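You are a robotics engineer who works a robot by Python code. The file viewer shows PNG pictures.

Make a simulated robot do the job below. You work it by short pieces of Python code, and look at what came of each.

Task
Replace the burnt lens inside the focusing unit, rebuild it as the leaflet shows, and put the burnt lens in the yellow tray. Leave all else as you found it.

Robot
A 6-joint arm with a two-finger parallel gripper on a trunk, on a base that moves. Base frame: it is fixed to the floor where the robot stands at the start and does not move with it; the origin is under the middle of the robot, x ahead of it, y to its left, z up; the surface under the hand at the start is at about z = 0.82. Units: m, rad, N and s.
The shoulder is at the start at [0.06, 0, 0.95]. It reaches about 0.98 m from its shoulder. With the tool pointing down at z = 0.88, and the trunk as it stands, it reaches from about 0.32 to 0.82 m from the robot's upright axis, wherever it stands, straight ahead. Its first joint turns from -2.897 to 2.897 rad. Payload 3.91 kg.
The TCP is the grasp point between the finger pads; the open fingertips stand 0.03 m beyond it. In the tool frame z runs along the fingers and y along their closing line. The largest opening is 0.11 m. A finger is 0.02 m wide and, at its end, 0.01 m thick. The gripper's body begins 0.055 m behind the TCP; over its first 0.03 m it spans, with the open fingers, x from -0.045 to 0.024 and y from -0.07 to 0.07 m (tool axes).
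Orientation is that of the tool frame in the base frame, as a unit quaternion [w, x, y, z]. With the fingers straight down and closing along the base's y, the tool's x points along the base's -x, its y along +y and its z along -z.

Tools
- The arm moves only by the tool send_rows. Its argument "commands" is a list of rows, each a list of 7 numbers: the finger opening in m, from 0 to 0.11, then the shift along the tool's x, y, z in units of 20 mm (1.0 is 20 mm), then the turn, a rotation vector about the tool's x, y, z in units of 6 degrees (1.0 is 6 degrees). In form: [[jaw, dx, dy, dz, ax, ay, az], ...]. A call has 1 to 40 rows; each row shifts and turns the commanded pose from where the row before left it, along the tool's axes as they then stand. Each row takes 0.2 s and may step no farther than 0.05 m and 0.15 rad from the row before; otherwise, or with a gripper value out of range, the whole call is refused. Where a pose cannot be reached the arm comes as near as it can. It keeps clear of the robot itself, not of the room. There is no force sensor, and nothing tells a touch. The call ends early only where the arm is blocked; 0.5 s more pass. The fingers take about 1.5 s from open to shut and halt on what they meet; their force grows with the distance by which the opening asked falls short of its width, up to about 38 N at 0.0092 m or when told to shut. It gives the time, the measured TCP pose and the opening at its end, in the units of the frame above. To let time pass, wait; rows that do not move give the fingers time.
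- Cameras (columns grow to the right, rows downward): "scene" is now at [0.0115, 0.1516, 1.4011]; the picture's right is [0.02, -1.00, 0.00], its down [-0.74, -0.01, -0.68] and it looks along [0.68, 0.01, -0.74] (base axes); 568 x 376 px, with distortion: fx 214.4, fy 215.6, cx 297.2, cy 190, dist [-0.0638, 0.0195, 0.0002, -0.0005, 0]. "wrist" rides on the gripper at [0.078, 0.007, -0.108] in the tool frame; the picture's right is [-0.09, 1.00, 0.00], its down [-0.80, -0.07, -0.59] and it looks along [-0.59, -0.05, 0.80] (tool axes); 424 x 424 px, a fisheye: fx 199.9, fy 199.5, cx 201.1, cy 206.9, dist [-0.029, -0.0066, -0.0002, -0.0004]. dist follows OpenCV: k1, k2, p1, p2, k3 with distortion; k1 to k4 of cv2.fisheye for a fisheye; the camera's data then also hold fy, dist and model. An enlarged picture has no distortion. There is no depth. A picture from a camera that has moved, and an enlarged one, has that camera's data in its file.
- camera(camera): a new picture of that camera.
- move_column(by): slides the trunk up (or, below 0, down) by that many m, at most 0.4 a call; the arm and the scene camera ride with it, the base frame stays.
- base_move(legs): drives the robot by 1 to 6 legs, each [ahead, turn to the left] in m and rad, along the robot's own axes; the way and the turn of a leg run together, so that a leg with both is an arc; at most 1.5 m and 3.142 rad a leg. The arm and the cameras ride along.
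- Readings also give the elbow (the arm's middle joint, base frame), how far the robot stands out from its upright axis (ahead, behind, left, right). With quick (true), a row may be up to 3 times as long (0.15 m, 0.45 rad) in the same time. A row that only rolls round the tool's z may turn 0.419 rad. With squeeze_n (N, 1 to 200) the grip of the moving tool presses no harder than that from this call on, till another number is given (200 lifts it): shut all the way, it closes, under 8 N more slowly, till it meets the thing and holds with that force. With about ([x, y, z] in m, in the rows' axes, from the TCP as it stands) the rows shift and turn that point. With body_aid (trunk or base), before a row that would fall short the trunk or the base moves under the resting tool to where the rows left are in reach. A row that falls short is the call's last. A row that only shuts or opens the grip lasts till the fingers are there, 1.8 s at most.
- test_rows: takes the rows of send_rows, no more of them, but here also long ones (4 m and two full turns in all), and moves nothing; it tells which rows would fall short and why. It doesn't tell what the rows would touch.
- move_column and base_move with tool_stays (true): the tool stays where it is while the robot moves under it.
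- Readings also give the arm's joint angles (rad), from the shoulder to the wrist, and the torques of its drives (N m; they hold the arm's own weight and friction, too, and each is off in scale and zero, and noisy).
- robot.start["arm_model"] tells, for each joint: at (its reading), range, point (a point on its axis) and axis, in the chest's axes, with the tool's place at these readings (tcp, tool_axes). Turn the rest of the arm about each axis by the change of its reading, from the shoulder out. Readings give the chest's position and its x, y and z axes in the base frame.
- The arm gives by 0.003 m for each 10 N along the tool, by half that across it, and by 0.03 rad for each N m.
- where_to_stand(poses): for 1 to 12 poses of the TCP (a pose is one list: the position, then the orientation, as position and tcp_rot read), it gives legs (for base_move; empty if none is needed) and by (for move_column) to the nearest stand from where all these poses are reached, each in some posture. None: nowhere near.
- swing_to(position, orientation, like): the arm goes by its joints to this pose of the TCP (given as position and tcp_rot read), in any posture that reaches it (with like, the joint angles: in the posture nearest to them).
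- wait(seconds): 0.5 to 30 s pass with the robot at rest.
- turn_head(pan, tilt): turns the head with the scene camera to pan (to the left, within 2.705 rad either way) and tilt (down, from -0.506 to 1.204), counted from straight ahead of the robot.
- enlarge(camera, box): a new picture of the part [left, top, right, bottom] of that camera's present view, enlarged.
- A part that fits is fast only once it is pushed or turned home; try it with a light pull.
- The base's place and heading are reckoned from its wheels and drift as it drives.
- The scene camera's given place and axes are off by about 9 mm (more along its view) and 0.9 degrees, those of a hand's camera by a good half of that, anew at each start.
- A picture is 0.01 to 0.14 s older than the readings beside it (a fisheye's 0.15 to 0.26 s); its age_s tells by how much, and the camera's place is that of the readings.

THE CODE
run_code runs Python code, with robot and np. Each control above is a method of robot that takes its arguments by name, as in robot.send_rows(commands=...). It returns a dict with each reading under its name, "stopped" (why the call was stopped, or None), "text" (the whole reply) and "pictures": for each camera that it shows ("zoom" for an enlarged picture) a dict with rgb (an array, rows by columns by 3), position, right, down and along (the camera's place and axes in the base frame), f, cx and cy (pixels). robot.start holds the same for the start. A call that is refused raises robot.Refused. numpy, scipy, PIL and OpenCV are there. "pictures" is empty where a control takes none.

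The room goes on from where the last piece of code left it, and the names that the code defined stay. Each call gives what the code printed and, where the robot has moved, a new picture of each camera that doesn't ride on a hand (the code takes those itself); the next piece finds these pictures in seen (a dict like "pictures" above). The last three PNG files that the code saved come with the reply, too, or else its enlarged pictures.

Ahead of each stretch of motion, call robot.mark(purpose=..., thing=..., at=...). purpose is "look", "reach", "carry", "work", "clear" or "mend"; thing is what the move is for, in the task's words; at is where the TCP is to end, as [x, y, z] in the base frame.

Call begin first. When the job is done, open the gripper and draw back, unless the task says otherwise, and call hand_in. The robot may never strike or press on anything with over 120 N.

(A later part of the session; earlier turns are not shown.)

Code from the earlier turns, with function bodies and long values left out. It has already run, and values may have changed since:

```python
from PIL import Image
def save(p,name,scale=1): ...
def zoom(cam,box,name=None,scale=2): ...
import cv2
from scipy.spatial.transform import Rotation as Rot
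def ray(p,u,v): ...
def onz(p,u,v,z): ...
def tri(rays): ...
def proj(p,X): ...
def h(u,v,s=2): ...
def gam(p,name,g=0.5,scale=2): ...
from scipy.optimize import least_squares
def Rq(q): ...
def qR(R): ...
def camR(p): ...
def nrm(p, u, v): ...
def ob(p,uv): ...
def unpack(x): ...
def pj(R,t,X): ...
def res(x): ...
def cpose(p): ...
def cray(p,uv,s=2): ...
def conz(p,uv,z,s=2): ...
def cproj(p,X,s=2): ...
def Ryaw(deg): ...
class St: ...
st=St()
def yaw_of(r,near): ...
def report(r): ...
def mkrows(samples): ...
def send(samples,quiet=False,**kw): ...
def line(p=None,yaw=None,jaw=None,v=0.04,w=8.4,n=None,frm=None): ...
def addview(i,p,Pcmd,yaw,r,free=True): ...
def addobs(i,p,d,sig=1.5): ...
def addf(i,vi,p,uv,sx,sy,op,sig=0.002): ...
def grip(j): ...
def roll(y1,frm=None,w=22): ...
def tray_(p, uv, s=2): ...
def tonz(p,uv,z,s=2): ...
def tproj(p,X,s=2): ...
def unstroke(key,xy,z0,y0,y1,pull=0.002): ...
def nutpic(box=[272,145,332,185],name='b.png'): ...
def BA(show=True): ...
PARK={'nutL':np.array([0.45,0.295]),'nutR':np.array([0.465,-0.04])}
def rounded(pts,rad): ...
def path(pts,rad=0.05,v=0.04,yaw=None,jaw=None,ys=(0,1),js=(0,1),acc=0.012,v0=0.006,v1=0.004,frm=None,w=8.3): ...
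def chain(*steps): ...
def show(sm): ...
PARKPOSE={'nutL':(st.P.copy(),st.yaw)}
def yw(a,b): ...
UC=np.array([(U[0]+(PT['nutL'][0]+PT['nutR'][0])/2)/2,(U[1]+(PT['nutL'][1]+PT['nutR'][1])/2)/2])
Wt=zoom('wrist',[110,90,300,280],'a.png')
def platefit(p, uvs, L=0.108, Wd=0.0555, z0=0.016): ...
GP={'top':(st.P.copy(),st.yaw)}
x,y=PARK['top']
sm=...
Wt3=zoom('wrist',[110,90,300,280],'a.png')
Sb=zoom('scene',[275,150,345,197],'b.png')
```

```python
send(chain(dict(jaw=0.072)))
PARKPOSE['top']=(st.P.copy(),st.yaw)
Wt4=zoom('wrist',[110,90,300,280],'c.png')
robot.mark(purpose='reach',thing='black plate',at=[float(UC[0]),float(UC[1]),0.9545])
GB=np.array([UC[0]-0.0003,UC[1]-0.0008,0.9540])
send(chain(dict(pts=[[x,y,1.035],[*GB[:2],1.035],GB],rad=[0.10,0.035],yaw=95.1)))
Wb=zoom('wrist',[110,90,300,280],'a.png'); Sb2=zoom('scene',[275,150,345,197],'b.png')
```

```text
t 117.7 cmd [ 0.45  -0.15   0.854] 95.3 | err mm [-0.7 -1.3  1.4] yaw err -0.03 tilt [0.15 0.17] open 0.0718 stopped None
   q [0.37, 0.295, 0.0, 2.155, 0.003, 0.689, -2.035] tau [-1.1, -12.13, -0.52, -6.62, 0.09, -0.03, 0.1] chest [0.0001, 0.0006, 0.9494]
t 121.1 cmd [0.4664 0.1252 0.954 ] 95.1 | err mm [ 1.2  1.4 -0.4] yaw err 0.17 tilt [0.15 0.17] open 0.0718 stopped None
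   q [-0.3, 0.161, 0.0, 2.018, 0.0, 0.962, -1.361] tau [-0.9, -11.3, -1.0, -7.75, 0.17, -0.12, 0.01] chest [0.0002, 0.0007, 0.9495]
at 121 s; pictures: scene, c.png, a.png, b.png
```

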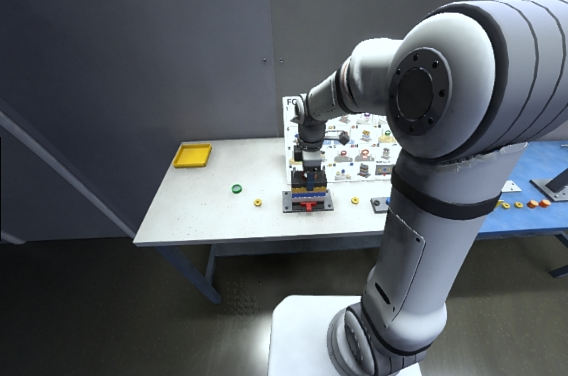

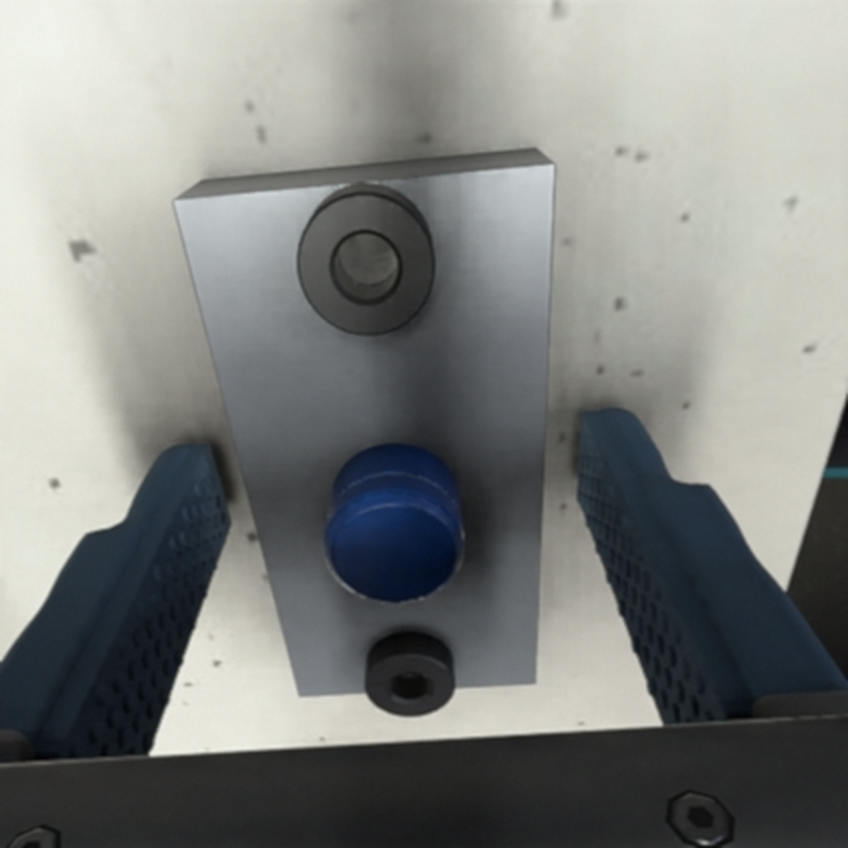

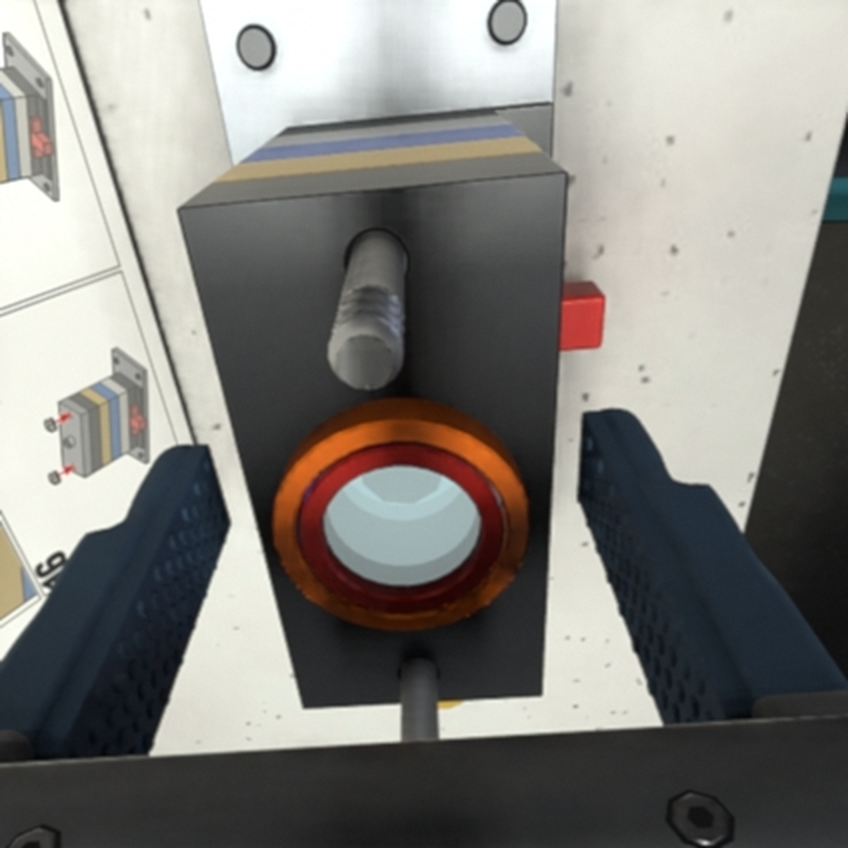

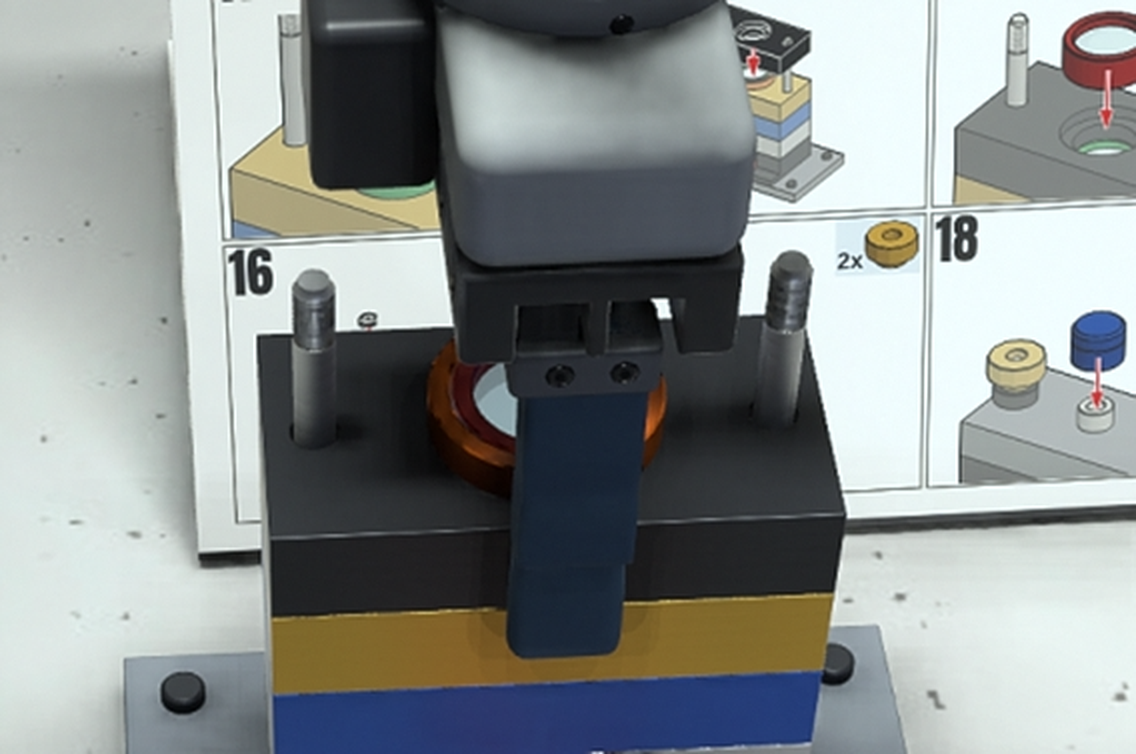

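```python
pf=platefit(Wb,[(178,209),(567,173),(542,694),(302,707)],z0=0.013)
platefit(Wt3,[(173,203),(557,167),(537,688),(299,700)]); platefit(Wt4,[(173,200),(554,164),(536,683),(299,696)])
d=Ryaw(st.yaw)@np.array([0,pf[1],0]); print(d)
assert abs(pf[1])<0.002
send(chain(dict(p=st.P+d,yaw=st.yaw-np.degrees(pf[3])*0.7,n=1),dict(jaw=0.0)))
GP['black']=(st.P.copy(),st.yaw)
Wb1=zoom('wrist',[110,90,300,280],'c.png')
PARK['black']=np.array([0.405,0.43])
robot.mark(purpose='carry',thing='black plate',at=[0.405,0.43,0.854])
send(chain(dict(p=st.P+[0,0,0.014],n=4)))
Wb2=zoom('wrist',[110,90,300,280],'a.png'); Sb2=zoom('scene',[275,150,345,197],'b.png')
```

```text
plate in tool mm [ 0.39  0.93 15.24] yaw deg 0.49 res [ 0.6 -0.6 -0.7 -0.3 -1.1  0.6  1.2  0.7]
plate in tool mm [ 0.99 -0.06 16.85] yaw deg 0.41 res [ 0.4 -0.2 -0.2 -0.3 -1.1 -0.3  0.8  1.1]
plate in tool mm [ 1.23 -0.22 18.01] yaw deg 0.33 res [ 0.5 -0.  -0.2 -0.5 -1.2  0.2  0.9  0.8]
[-0.0009 -0.0001  0.    ]
t 122.5 cmd [0.4655 0.1251 0.954 ] 94.8 | err mm [0.1 0.9 0. ] yaw err -0.14 tilt [0.16 0.17] open 0.0558 stopped None
   q [-0.302, 0.155, 0.0, 2.021, 0.002, 0.962, -1.353] tau [-2.28, -11.27, -1.2, -7.9, -0.32, -0.07, 0.14] chest [0.0, 0.0006, 0.9495]
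t 123.8 cmd [0.4655 0.1251 0.968 ] 94.8 | err mm [ 0.2  2.2 -0.6] yaw err -0.14 tilt [0.16 0.17] open 0.0558 stopped None
   q [-0.3, 0.138, 0.0, 2.005, 0.002, 0.995, -1.353] tau [-0.36, -12.83, -0.78, -8.48, -0.55, 0.79, 0.05] chest [0.0006, 0.001, 0.9494]
at 124 s; pictures: scene, c.png, a.png, b.png
```

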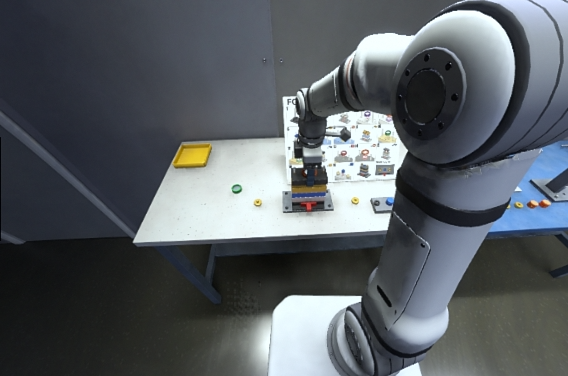

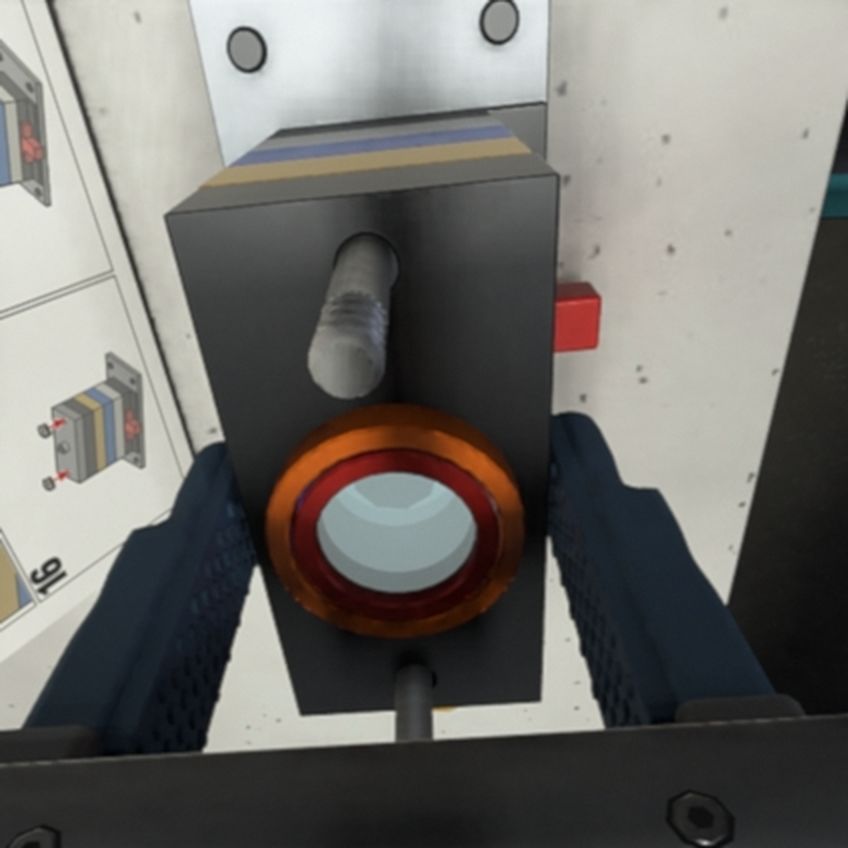

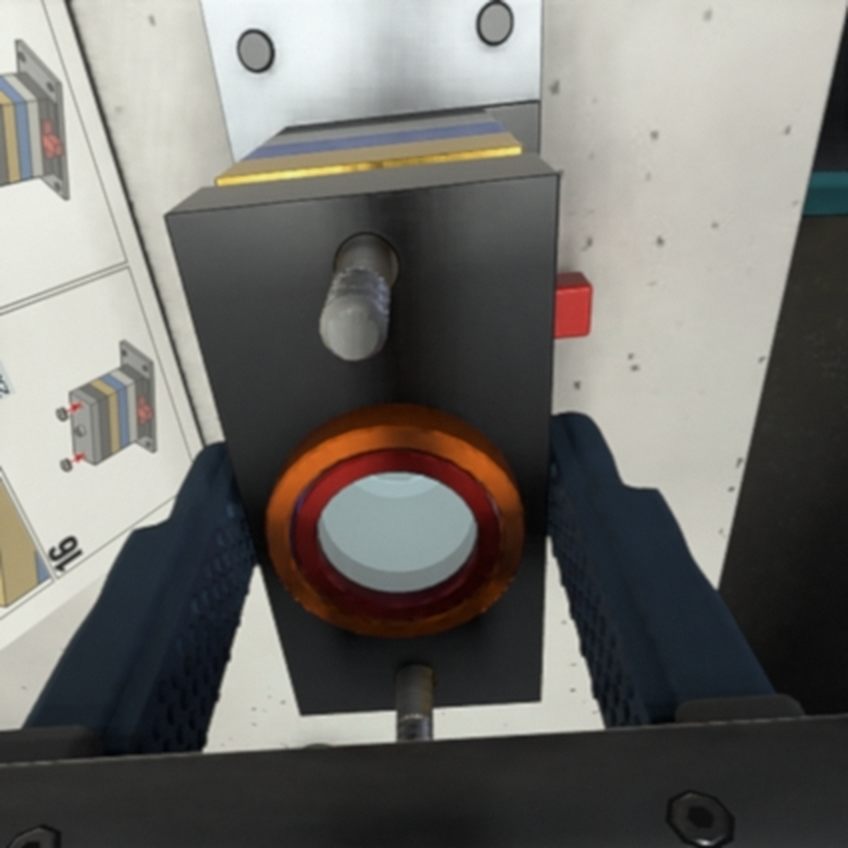

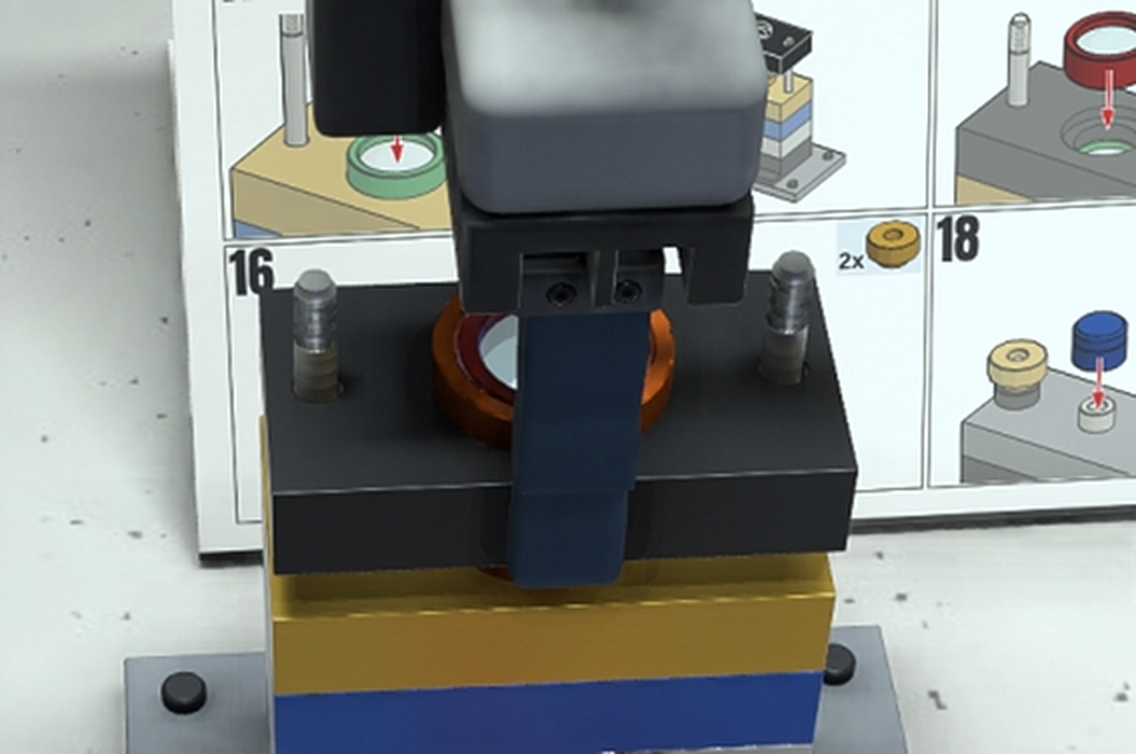

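```python
pfb=platefit(Wb2,[(166,214),(558,175),(541,700),(300,715)],z0=0.013)
x,y=PARK['black']; q=st.P[:2]+[0.0007,0.0004]
zs=0.8191+0.022+pfb[2]-0.0017; print(zs)
sm=chain(dict(pts=[[*q,0.975],[*q,1.05],[x,y,1.05],[x,y,zs+0.006]],rad=[0.003,0.02,0.10],v=0.03,acc=0.006,v0=0.003,v1=0.002),dict(p=[x,y,zs],n=3),dict(hold=1))
send(sm)
Wb3=zoom('wrist',[110,90,300,280],'a.png'); Sb3=zoom('scene',[275,150,345,197],'b.png')
```

```text
plate in tool mm [ 0.31 -0.04 13.44] yaw deg -0.02 res [-0.   0.5  0.3 -0.5 -0.9  0.3  0.5 -0.2]
0.8528396403584544
t 129.3 cmd [0.405  0.43   0.8528] 94.8 | err mm [1.7 2.5 1.4] yaw err 0.03 tilt [0.16 0.17] open 0.0558 stopped None
   q [-0.895, 0.56, 0.0, 1.709, -0.002, 0.869, -0.757] tau [-1.33, -16.8, -1.14, -7.74, 0.12, 0.27, 0.1] chest [0.0001, 0.0007, 0.9495]
at 129 s; pictures: scene, a.png, b.png
```

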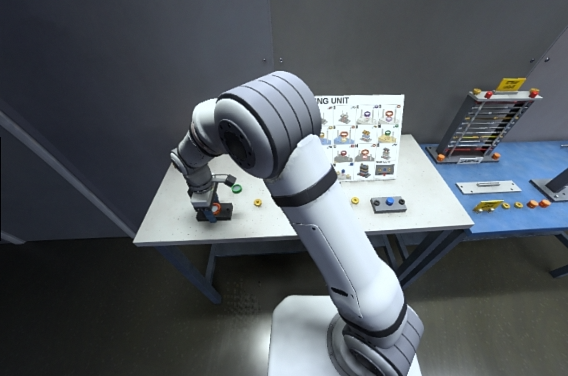

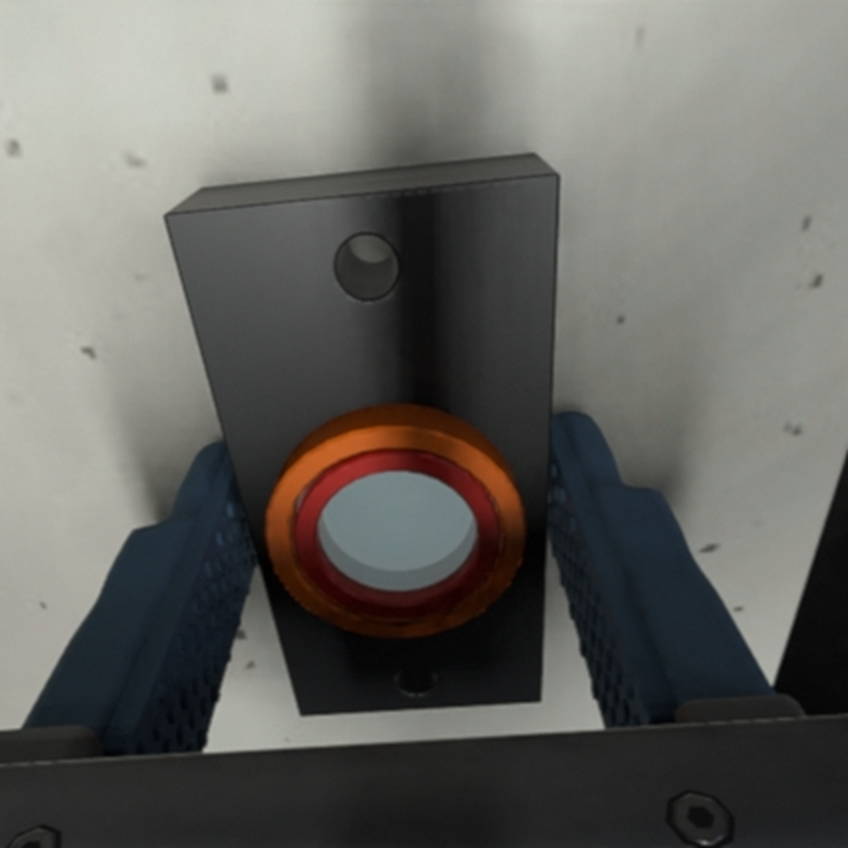

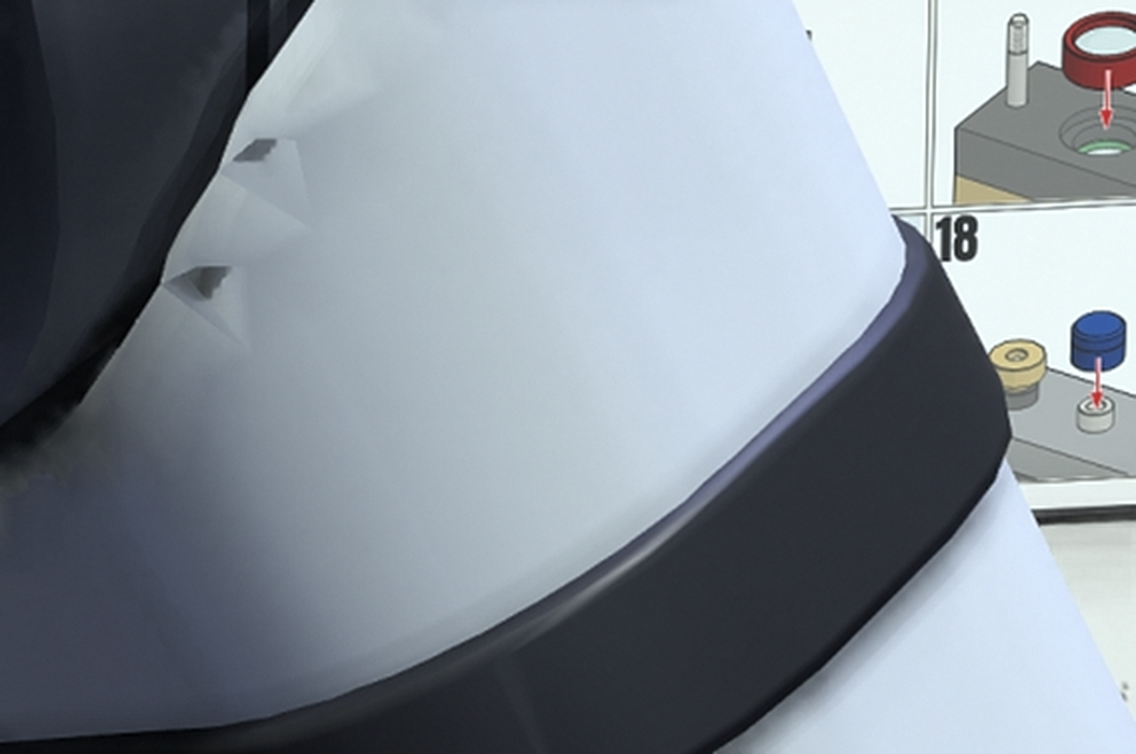

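```python
send(chain(dict(jaw=0.072)))
PARKPOSE['black']=(st.P.copy(),st.yaw)
Wb4=zoom('wrist',[110,90,300,280],'c.png')
GR=np.array([UC[0]-0.0005,UC[1]+0.0005,0.953])
robot.mark(purpose='reach',thing='orange ring',at=[float(UC[0]),float(UC[1]),0.9505])
send(chain(dict(pts=[[x,y,1.035],[*GR[:2],1.035],GR],rad=[0.10,0.035],jaw=0.058,js=(0.3,0.7))))
Wr=zoom('wrist',[110,90,300,280],'a.png'); Sr2=zoom('scene',[275,150,345,197],'b.png')
```

```text
t 130.1 cmd [0.405  0.43   0.8528] 94.8 | err mm [0.5 0.9 0.2] yaw err 0.03 tilt [0.16 0.17] open 0.0718 stopped None
   q [-0.895, 0.562, 0.0, 1.71, -0.002, 0.867, -0.759] tau [-1.66, -17.79, -1.17, -7.32, 0.07, -0.06, 0.14] chest [0.0001, 0.0007, 0.9494]
t 133.7 cmd [0.4662 0.1265 0.953 ] 94.8 | err mm [ 2.1 -0.1  1.4] yaw err -0.13 tilt [-0.17  0.16] open 0.0582 stopped None
   q [-0.302, 0.162, 0.0, 2.014, 0.002, 0.965, -1.351] tau [-2.14, -11.25, -0.95, -7.97, -0.01, -0.02, 0.12] chest [0.0001, 0.0007, 0.9495]
at 134 s; pictures: scene, c.png, a.png, b.png
```

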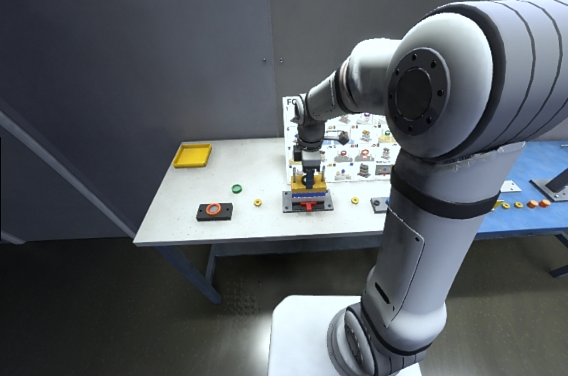

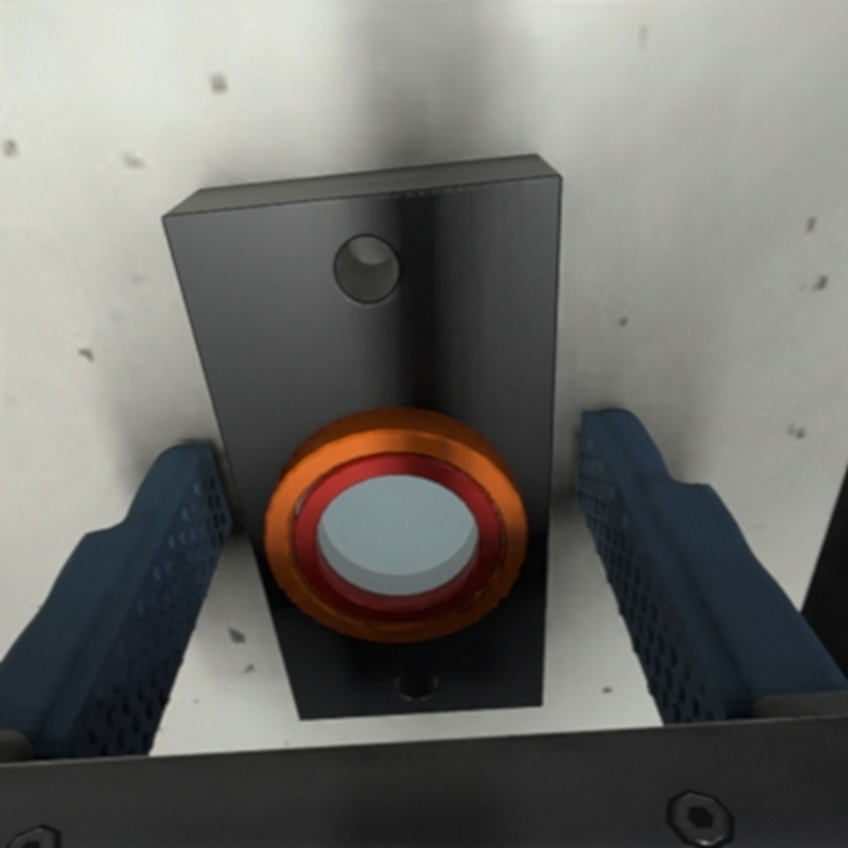

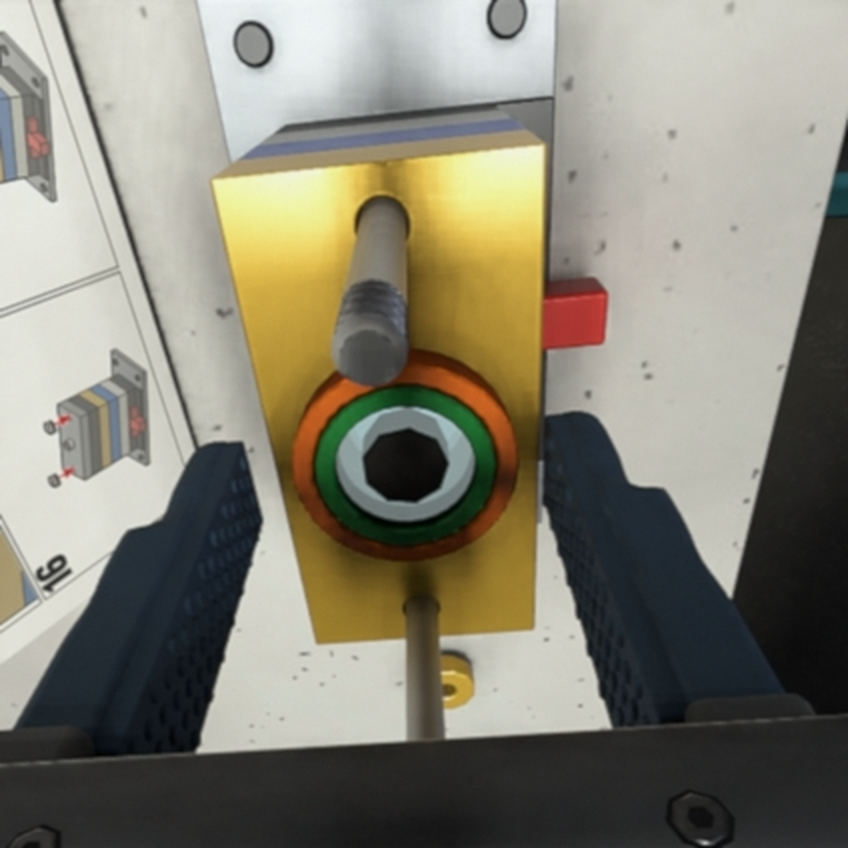

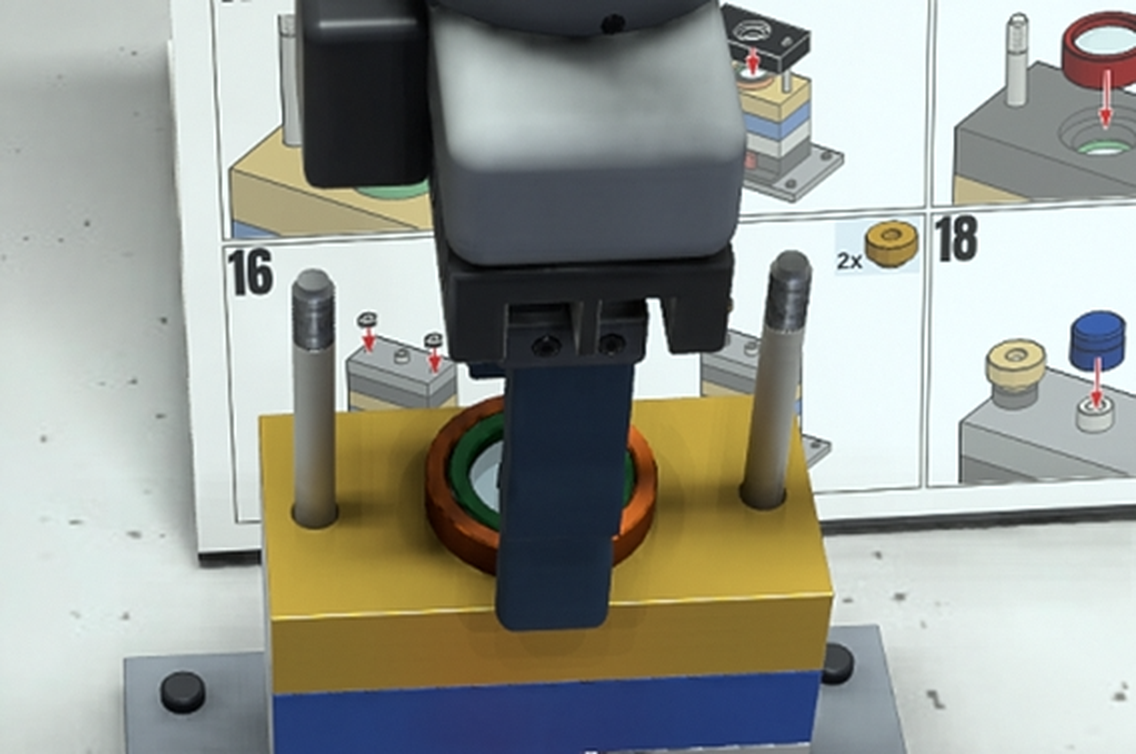

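```python
pg=platefit(Wr,[(213,181),(545,144),(534,628),(316,643)],z0=0.034)
Wrz=zoom('wrist',[160,155,245,240],'a.png')
def circ(p,c,r,n=72,tool=True):
    return np.array([(tproj if tool else cproj)(p,np.array(c)+r*np.array([np.cos(a),np.sin(a),0])) for a in np.linspace(0,2*np.pi,n)])
from PIL import ImageDraw
def overlay(p,circs,name,tool=True,g=0.7):
    a=(np.asarray(p['rgb'])/255.)**g
    im=Image.fromarray((a*255).astype(np.uint8)); im=im.resize((im.width*2,im.height*2),Image.LANCZOS); d=ImageDraw.Draw(im)
    for c,r,col in circs:
        for u,v in circ(p,c,r,48,tool): d.ellipse([u-1.2,v-1.2,u+1.2,v+1.2],fill=col)
    im.save(name)
overlay(Wrz,[(pg[:3],0.0225,'cyan'),(pg[:3]-[0,0,0.009],0.0225,'white'),(pg[:3]-[0,0,0.009],0.018,'magenta')],'b.png')
overlay(Sb,[([*UC,0.9408],0.0225,'cyan'),([*UC,0.9498],0.0225,'white'),([*UC,0.9498],0.018,'blue')],'c.png',False)
```

```text
plate in tool mm [ 1.25  1.83 36.1 ] yaw deg -0.05 res [-0.5 -1.2 -0.2  0.9 -0.5  0.5  1.6 -0.1]
at 134 s; pictures: a.png, b.png, c.png
```

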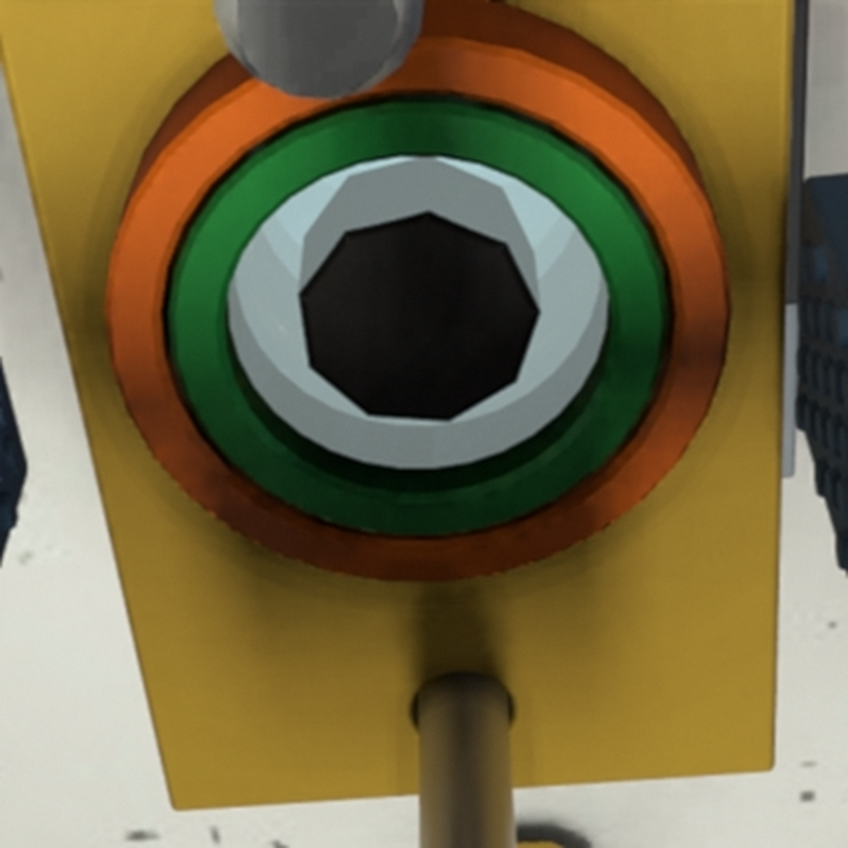

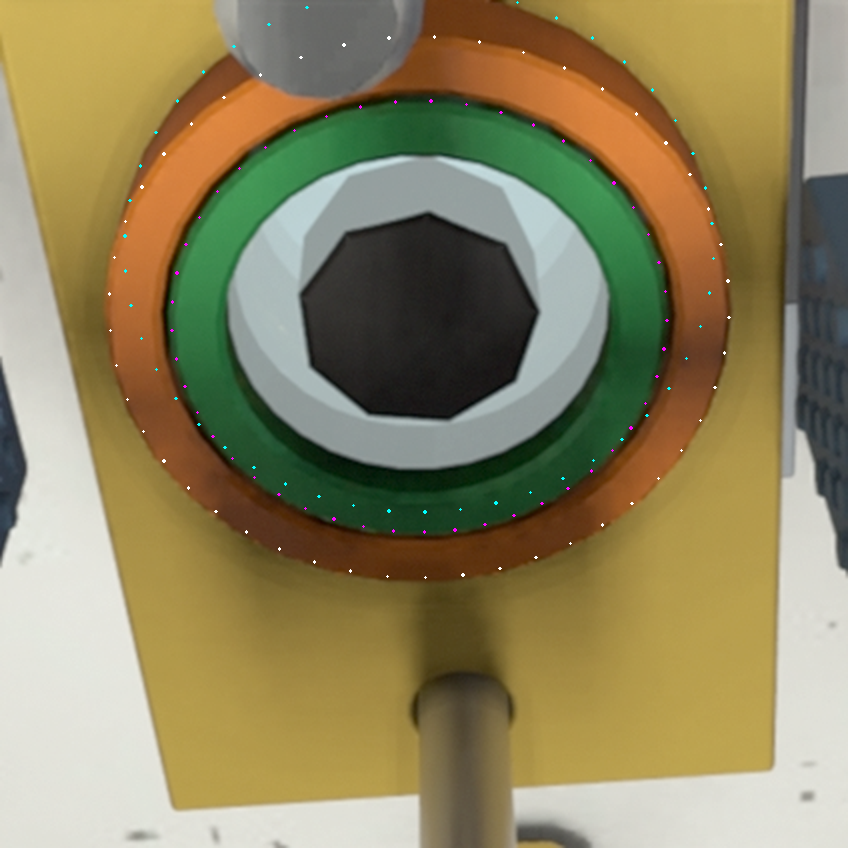

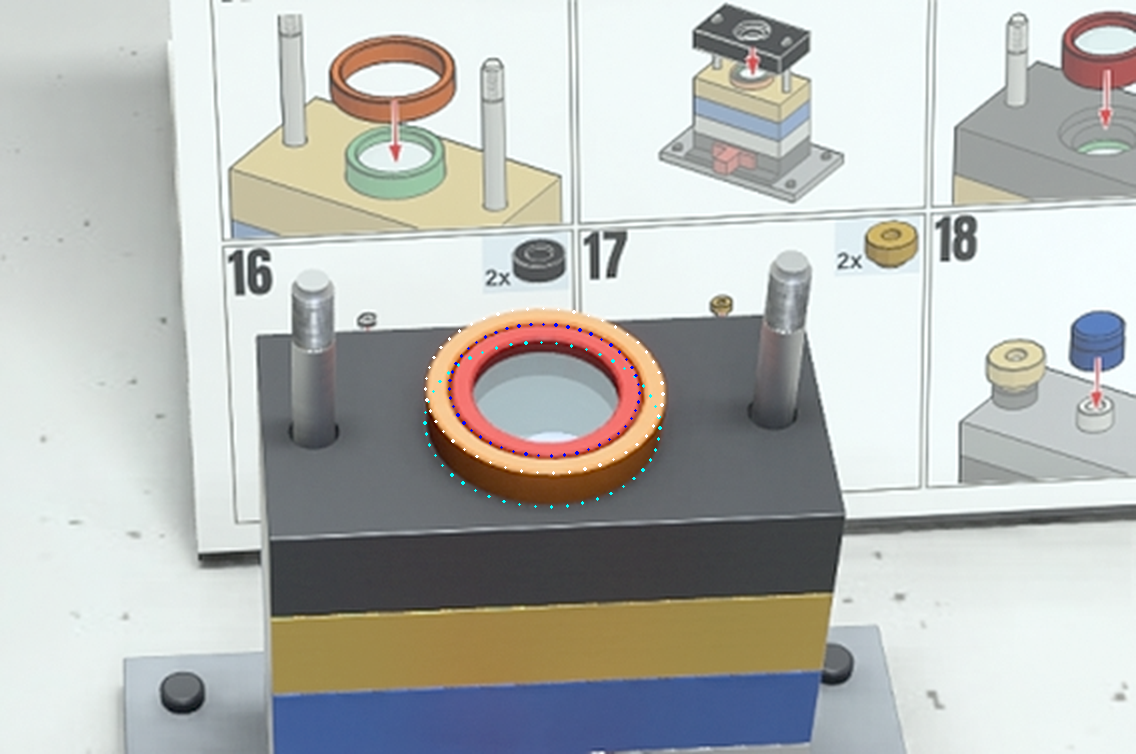

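```python
d=Ryaw(st.yaw)@np.array([pg[0]*0.8,pg[1]*0.8,pg[2]-0.0318]); print(d)
send(chain(dict(p=st.P+d,n=2),dict(hold=1),dict(jaw=0.0)),squeeze_n=16)
GP['ring']=(st.P.copy(),st.yaw)
Wr1=zoom('wrist',[110,90,300,280],'c.png')
PARK['ring']=np.array([0.38,0.275])
robot.mark(purpose='carry',thing='orange ring',at=[0.38,0.275,0.851])
send(chain(dict(p=st.P+[0,0,0.015],n=4)))
Wr2=zoom('wrist',[110,90,300,280],'a.png'); Sr2=zoom('scene',[275,150,345,197],'b.png')
```

```text
[-0.0014 -0.0011 -0.0043]
t 135.1 cmd [0.4648 0.1254 0.9487] 94.8 | err mm [0.7 0.9 0.1] yaw err -0.13 tilt [-0.17  0.16] open 0.0559 stopped None
   q [-0.302, 0.162, 0.0, 2.028, 0.002, 0.953, -1.351] tau [-1.46, -11.46, -1.0, -8.8, 0.04, 0.07, 0.08] chest [0.0001, 0.0007, 0.9494]
t 136.4 cmd [0.4648 0.1254 0.9637] 94.8 | err mm [1.  0.  0.6] yaw err -0.14 tilt [0.24 0.09] open 0.0344 stopped None
   q [-0.3, 0.141, 0.0, 2.009, 0.002, 0.99, -1.353] tau [-2.09, -11.4, -0.42, -7.73, 0.05, -0.15, 0.17] chest [0.0002, 0.0006, 0.9494]
at 137 s; pictures: scene, c.png, a.png, b.png
```

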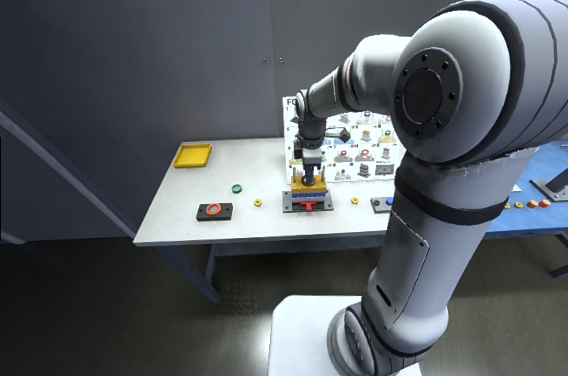

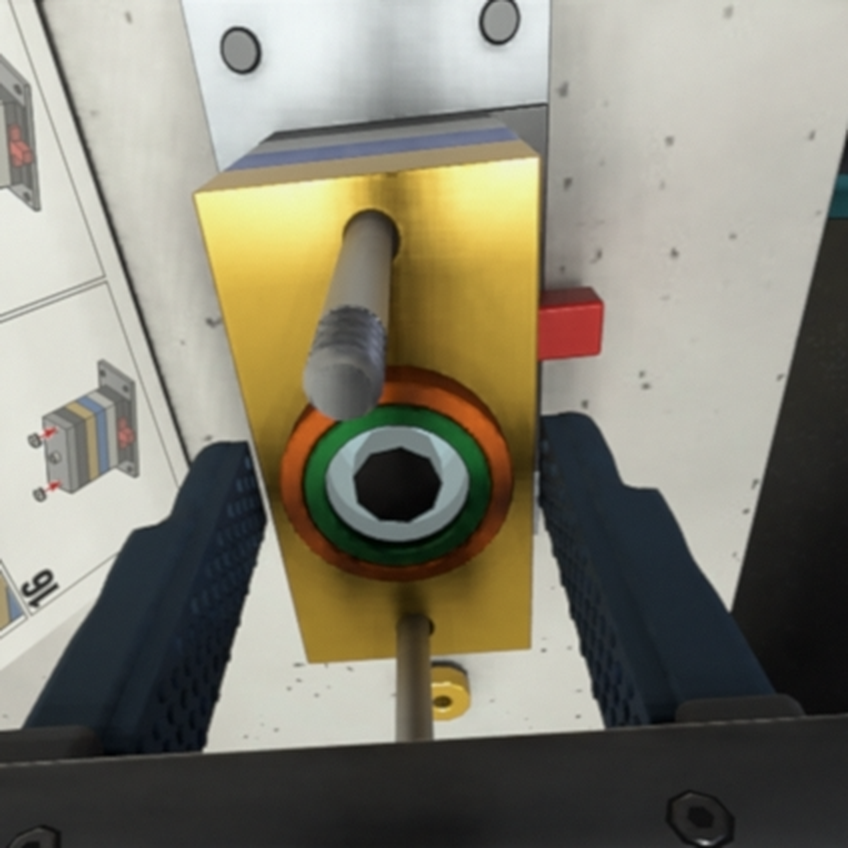

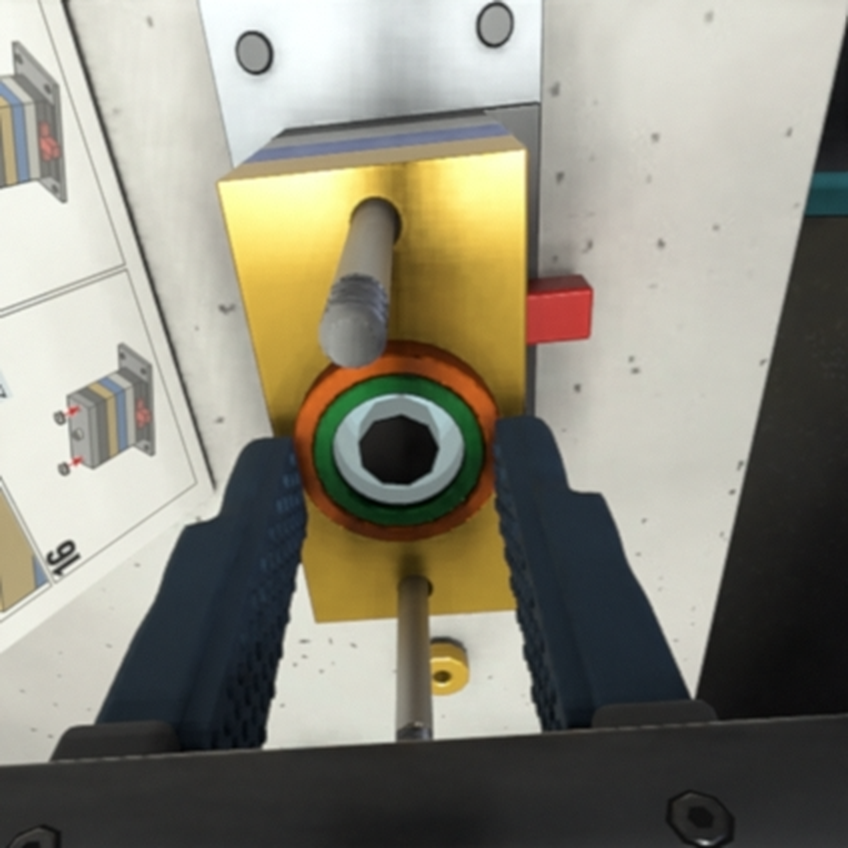

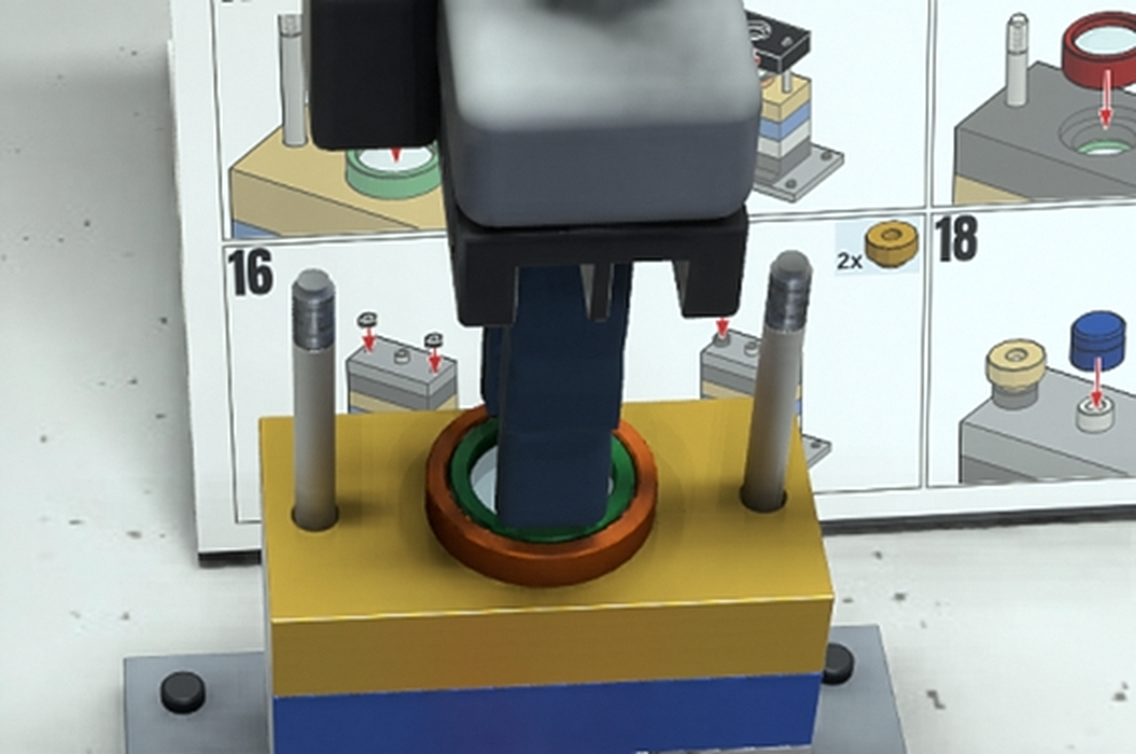

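```python
pg1=platefit(Wr1,[(194,193),(539,156),(530,648),(308,662)],z0=0.03)
pg2=platefit(Wr2,[(218,182),(526,149),None,(315,622)],z0=0.045)
Wr3=zoom('wrist',[110,90,300,280],'a.png'); Sr3=zoom('scene',[288,165,330,193],'b.png')
print(robot.test_rows(commands=[[0.0,0,0,0,0,0,0]])['text'])
```

```text
plate in tool mm [ 0.49 -0.03 30.09] yaw deg -0.09 res [-0.  -0.5 -0.1  0.3 -0.3 -0.1  0.6  0.4]
plate in tool mm [-0.34  0.08 45.89] yaw deg 0.04 res [-0.3 -0.6 -0.1  0.6  0.5  0. ]
every row is in reach
at 138 s; pictures: scene, a.png, b.png
```

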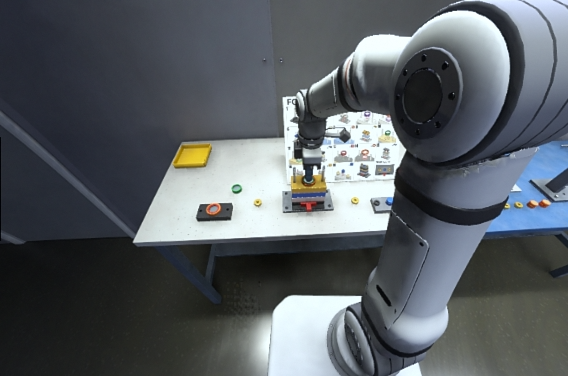

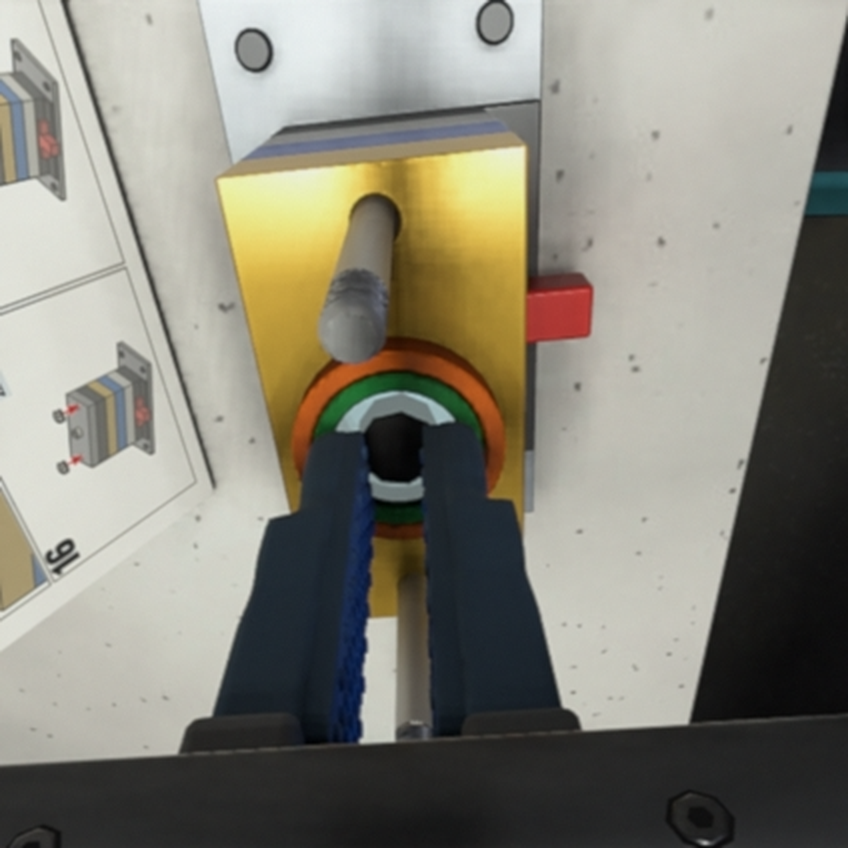

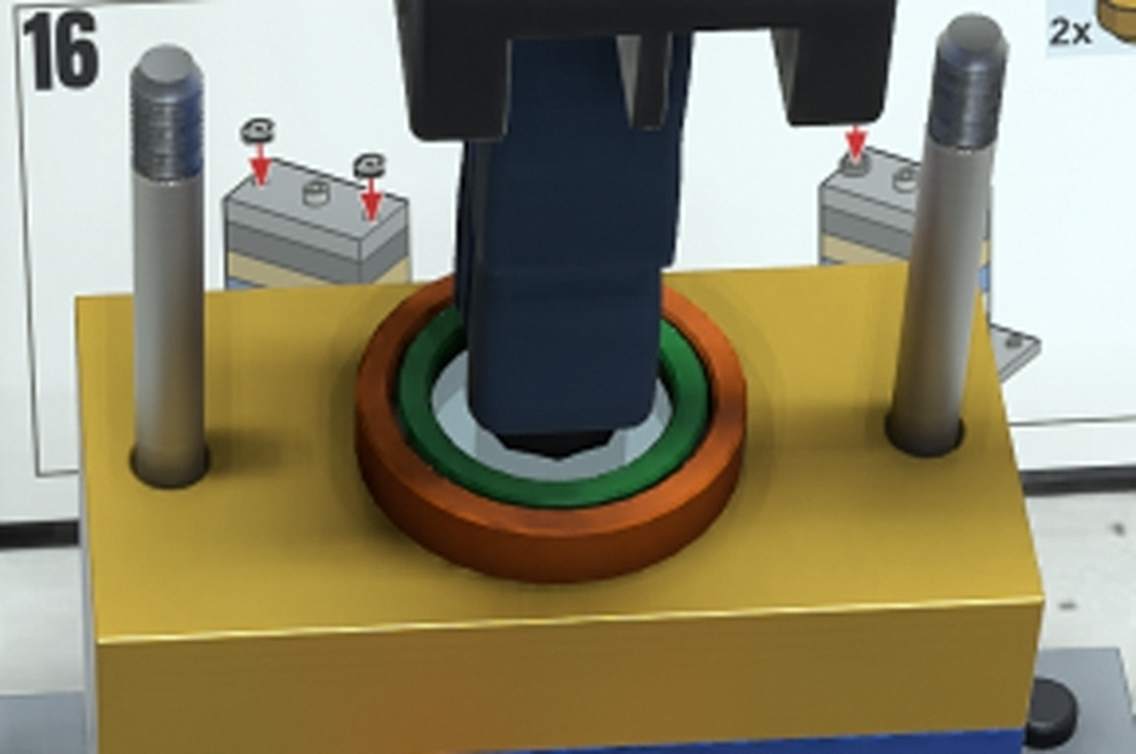

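```python
robot.mark(purpose='mend',thing='orange ring',at=[float(st.P[0]),float(st.P[1]),0.9507])
send(chain(dict(jaw=0.053),dict(p=[st.P[0],st.P[1],0.9507],n=4)))
Wr=zoom('wrist',[110,90,300,280],'a.png')
# automatic corner finding of the gold plate top
def refine_plate(p,x0,L=0.108,Wd=0.0555,rng=5,show=False):
    img=cv2.GaussianBlur(np.asarray(p['rgb']).astype(np.float32),(0,0),0.7)
    from scipy.ndimage import map_coordinates
    x=np.array(x0,float)
    def pts_(x):
        R=Rot.from_euler('z',x[3]).as_matrix(); out=[]
        for t in np.linspace(-0.9,0.9,19):
            out.append(([L/2,t*Wd/2,0],[1,0,0]))
            if abs(t)>0.35: out.append(([-L/2,t*Wd/2,0],[1,0,0]))
        for t in np.r_[np.linspace(0.45,0.95,10),np.linspace(-0.95,-0.7,4)]:
            out+= [([t*L/2,Wd/2,0],[0,1,0]),([t*L/2,-Wd/2,0],[0,1,0])]
        return [(x[:3]+R@np.array(a),R@np.array(b)) for a,b in out]
    for it in range(3):
        meas=[]
        for X,nv in pts_(x):
            tv=np.cross([0,0,1],nv); a=tproj(p,X,1); t=tproj(p,X+tv*1e-3,1)-a; t/=np.linalg.norm(t); n=np.array([-t[1],t[0]])
            ss=np.linspace(-rng,rng,8*rng+1); q=a+ss[:,None]*n
            pr=np.stack([map_coordinates(img[...,k],[q[:,1],q[:,0]],order=1,mode='nearest') for k in range(3)],1)
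            g=np.linalg.norm(np.gradient(pr,axis=0),axis=1); j=g.argmax(); meas.append((q[j],n,min(g[j]/3,1)))
        f=lambda y: np.array([w*((tproj(p,X,1)-q)@n) for (X,_),(q,n,w) in zip(pts_(y),meas)])
        s=least_squares(f,x,x_scale=0.01,loss='cauchy',f_scale=0.4); x=s.x; rng=2
    print('plate in tool mm',np.round(x[:3]*1000,2),'yaw',round(np.degrees(x[3]),2),'med res',round(float(np.median(np.abs(s.fun))),2)); return x
refine_plate(Wr1,[0,0,0.031,0]); refine_plate(Wr2,[0,0,0.045,0])
pg=refine_plate(Wr,[0,0,0.0325,0])
```

```text
t 139.9 cmd [0.4648 0.1254 0.9507] 94.8 | err mm [0.9 1.8 0.6] yaw err -0.22 tilt [0.08 0.08] open 0.0533 stopped None
   q [-0.302, 0.157, 0.0, 2.028, 0.0, 0.956, -1.351] tau [-1.11, -10.47, -0.64, -8.36, 0.03, -0.08, 0.09] chest [0.0, 0.0006, 0.9494]
plate in tool mm [ 0.54 -0.07 29.51] yaw -0.1 med res 0.31
plate in tool mm [-0.31 -0.02 45.48] yaw 0.18 med res 0.22
plate in tool mm [ 0.38 -0.26 32.77] yaw -0.06 med res 0.23
at 140 s; pictures: scene, a.png
```

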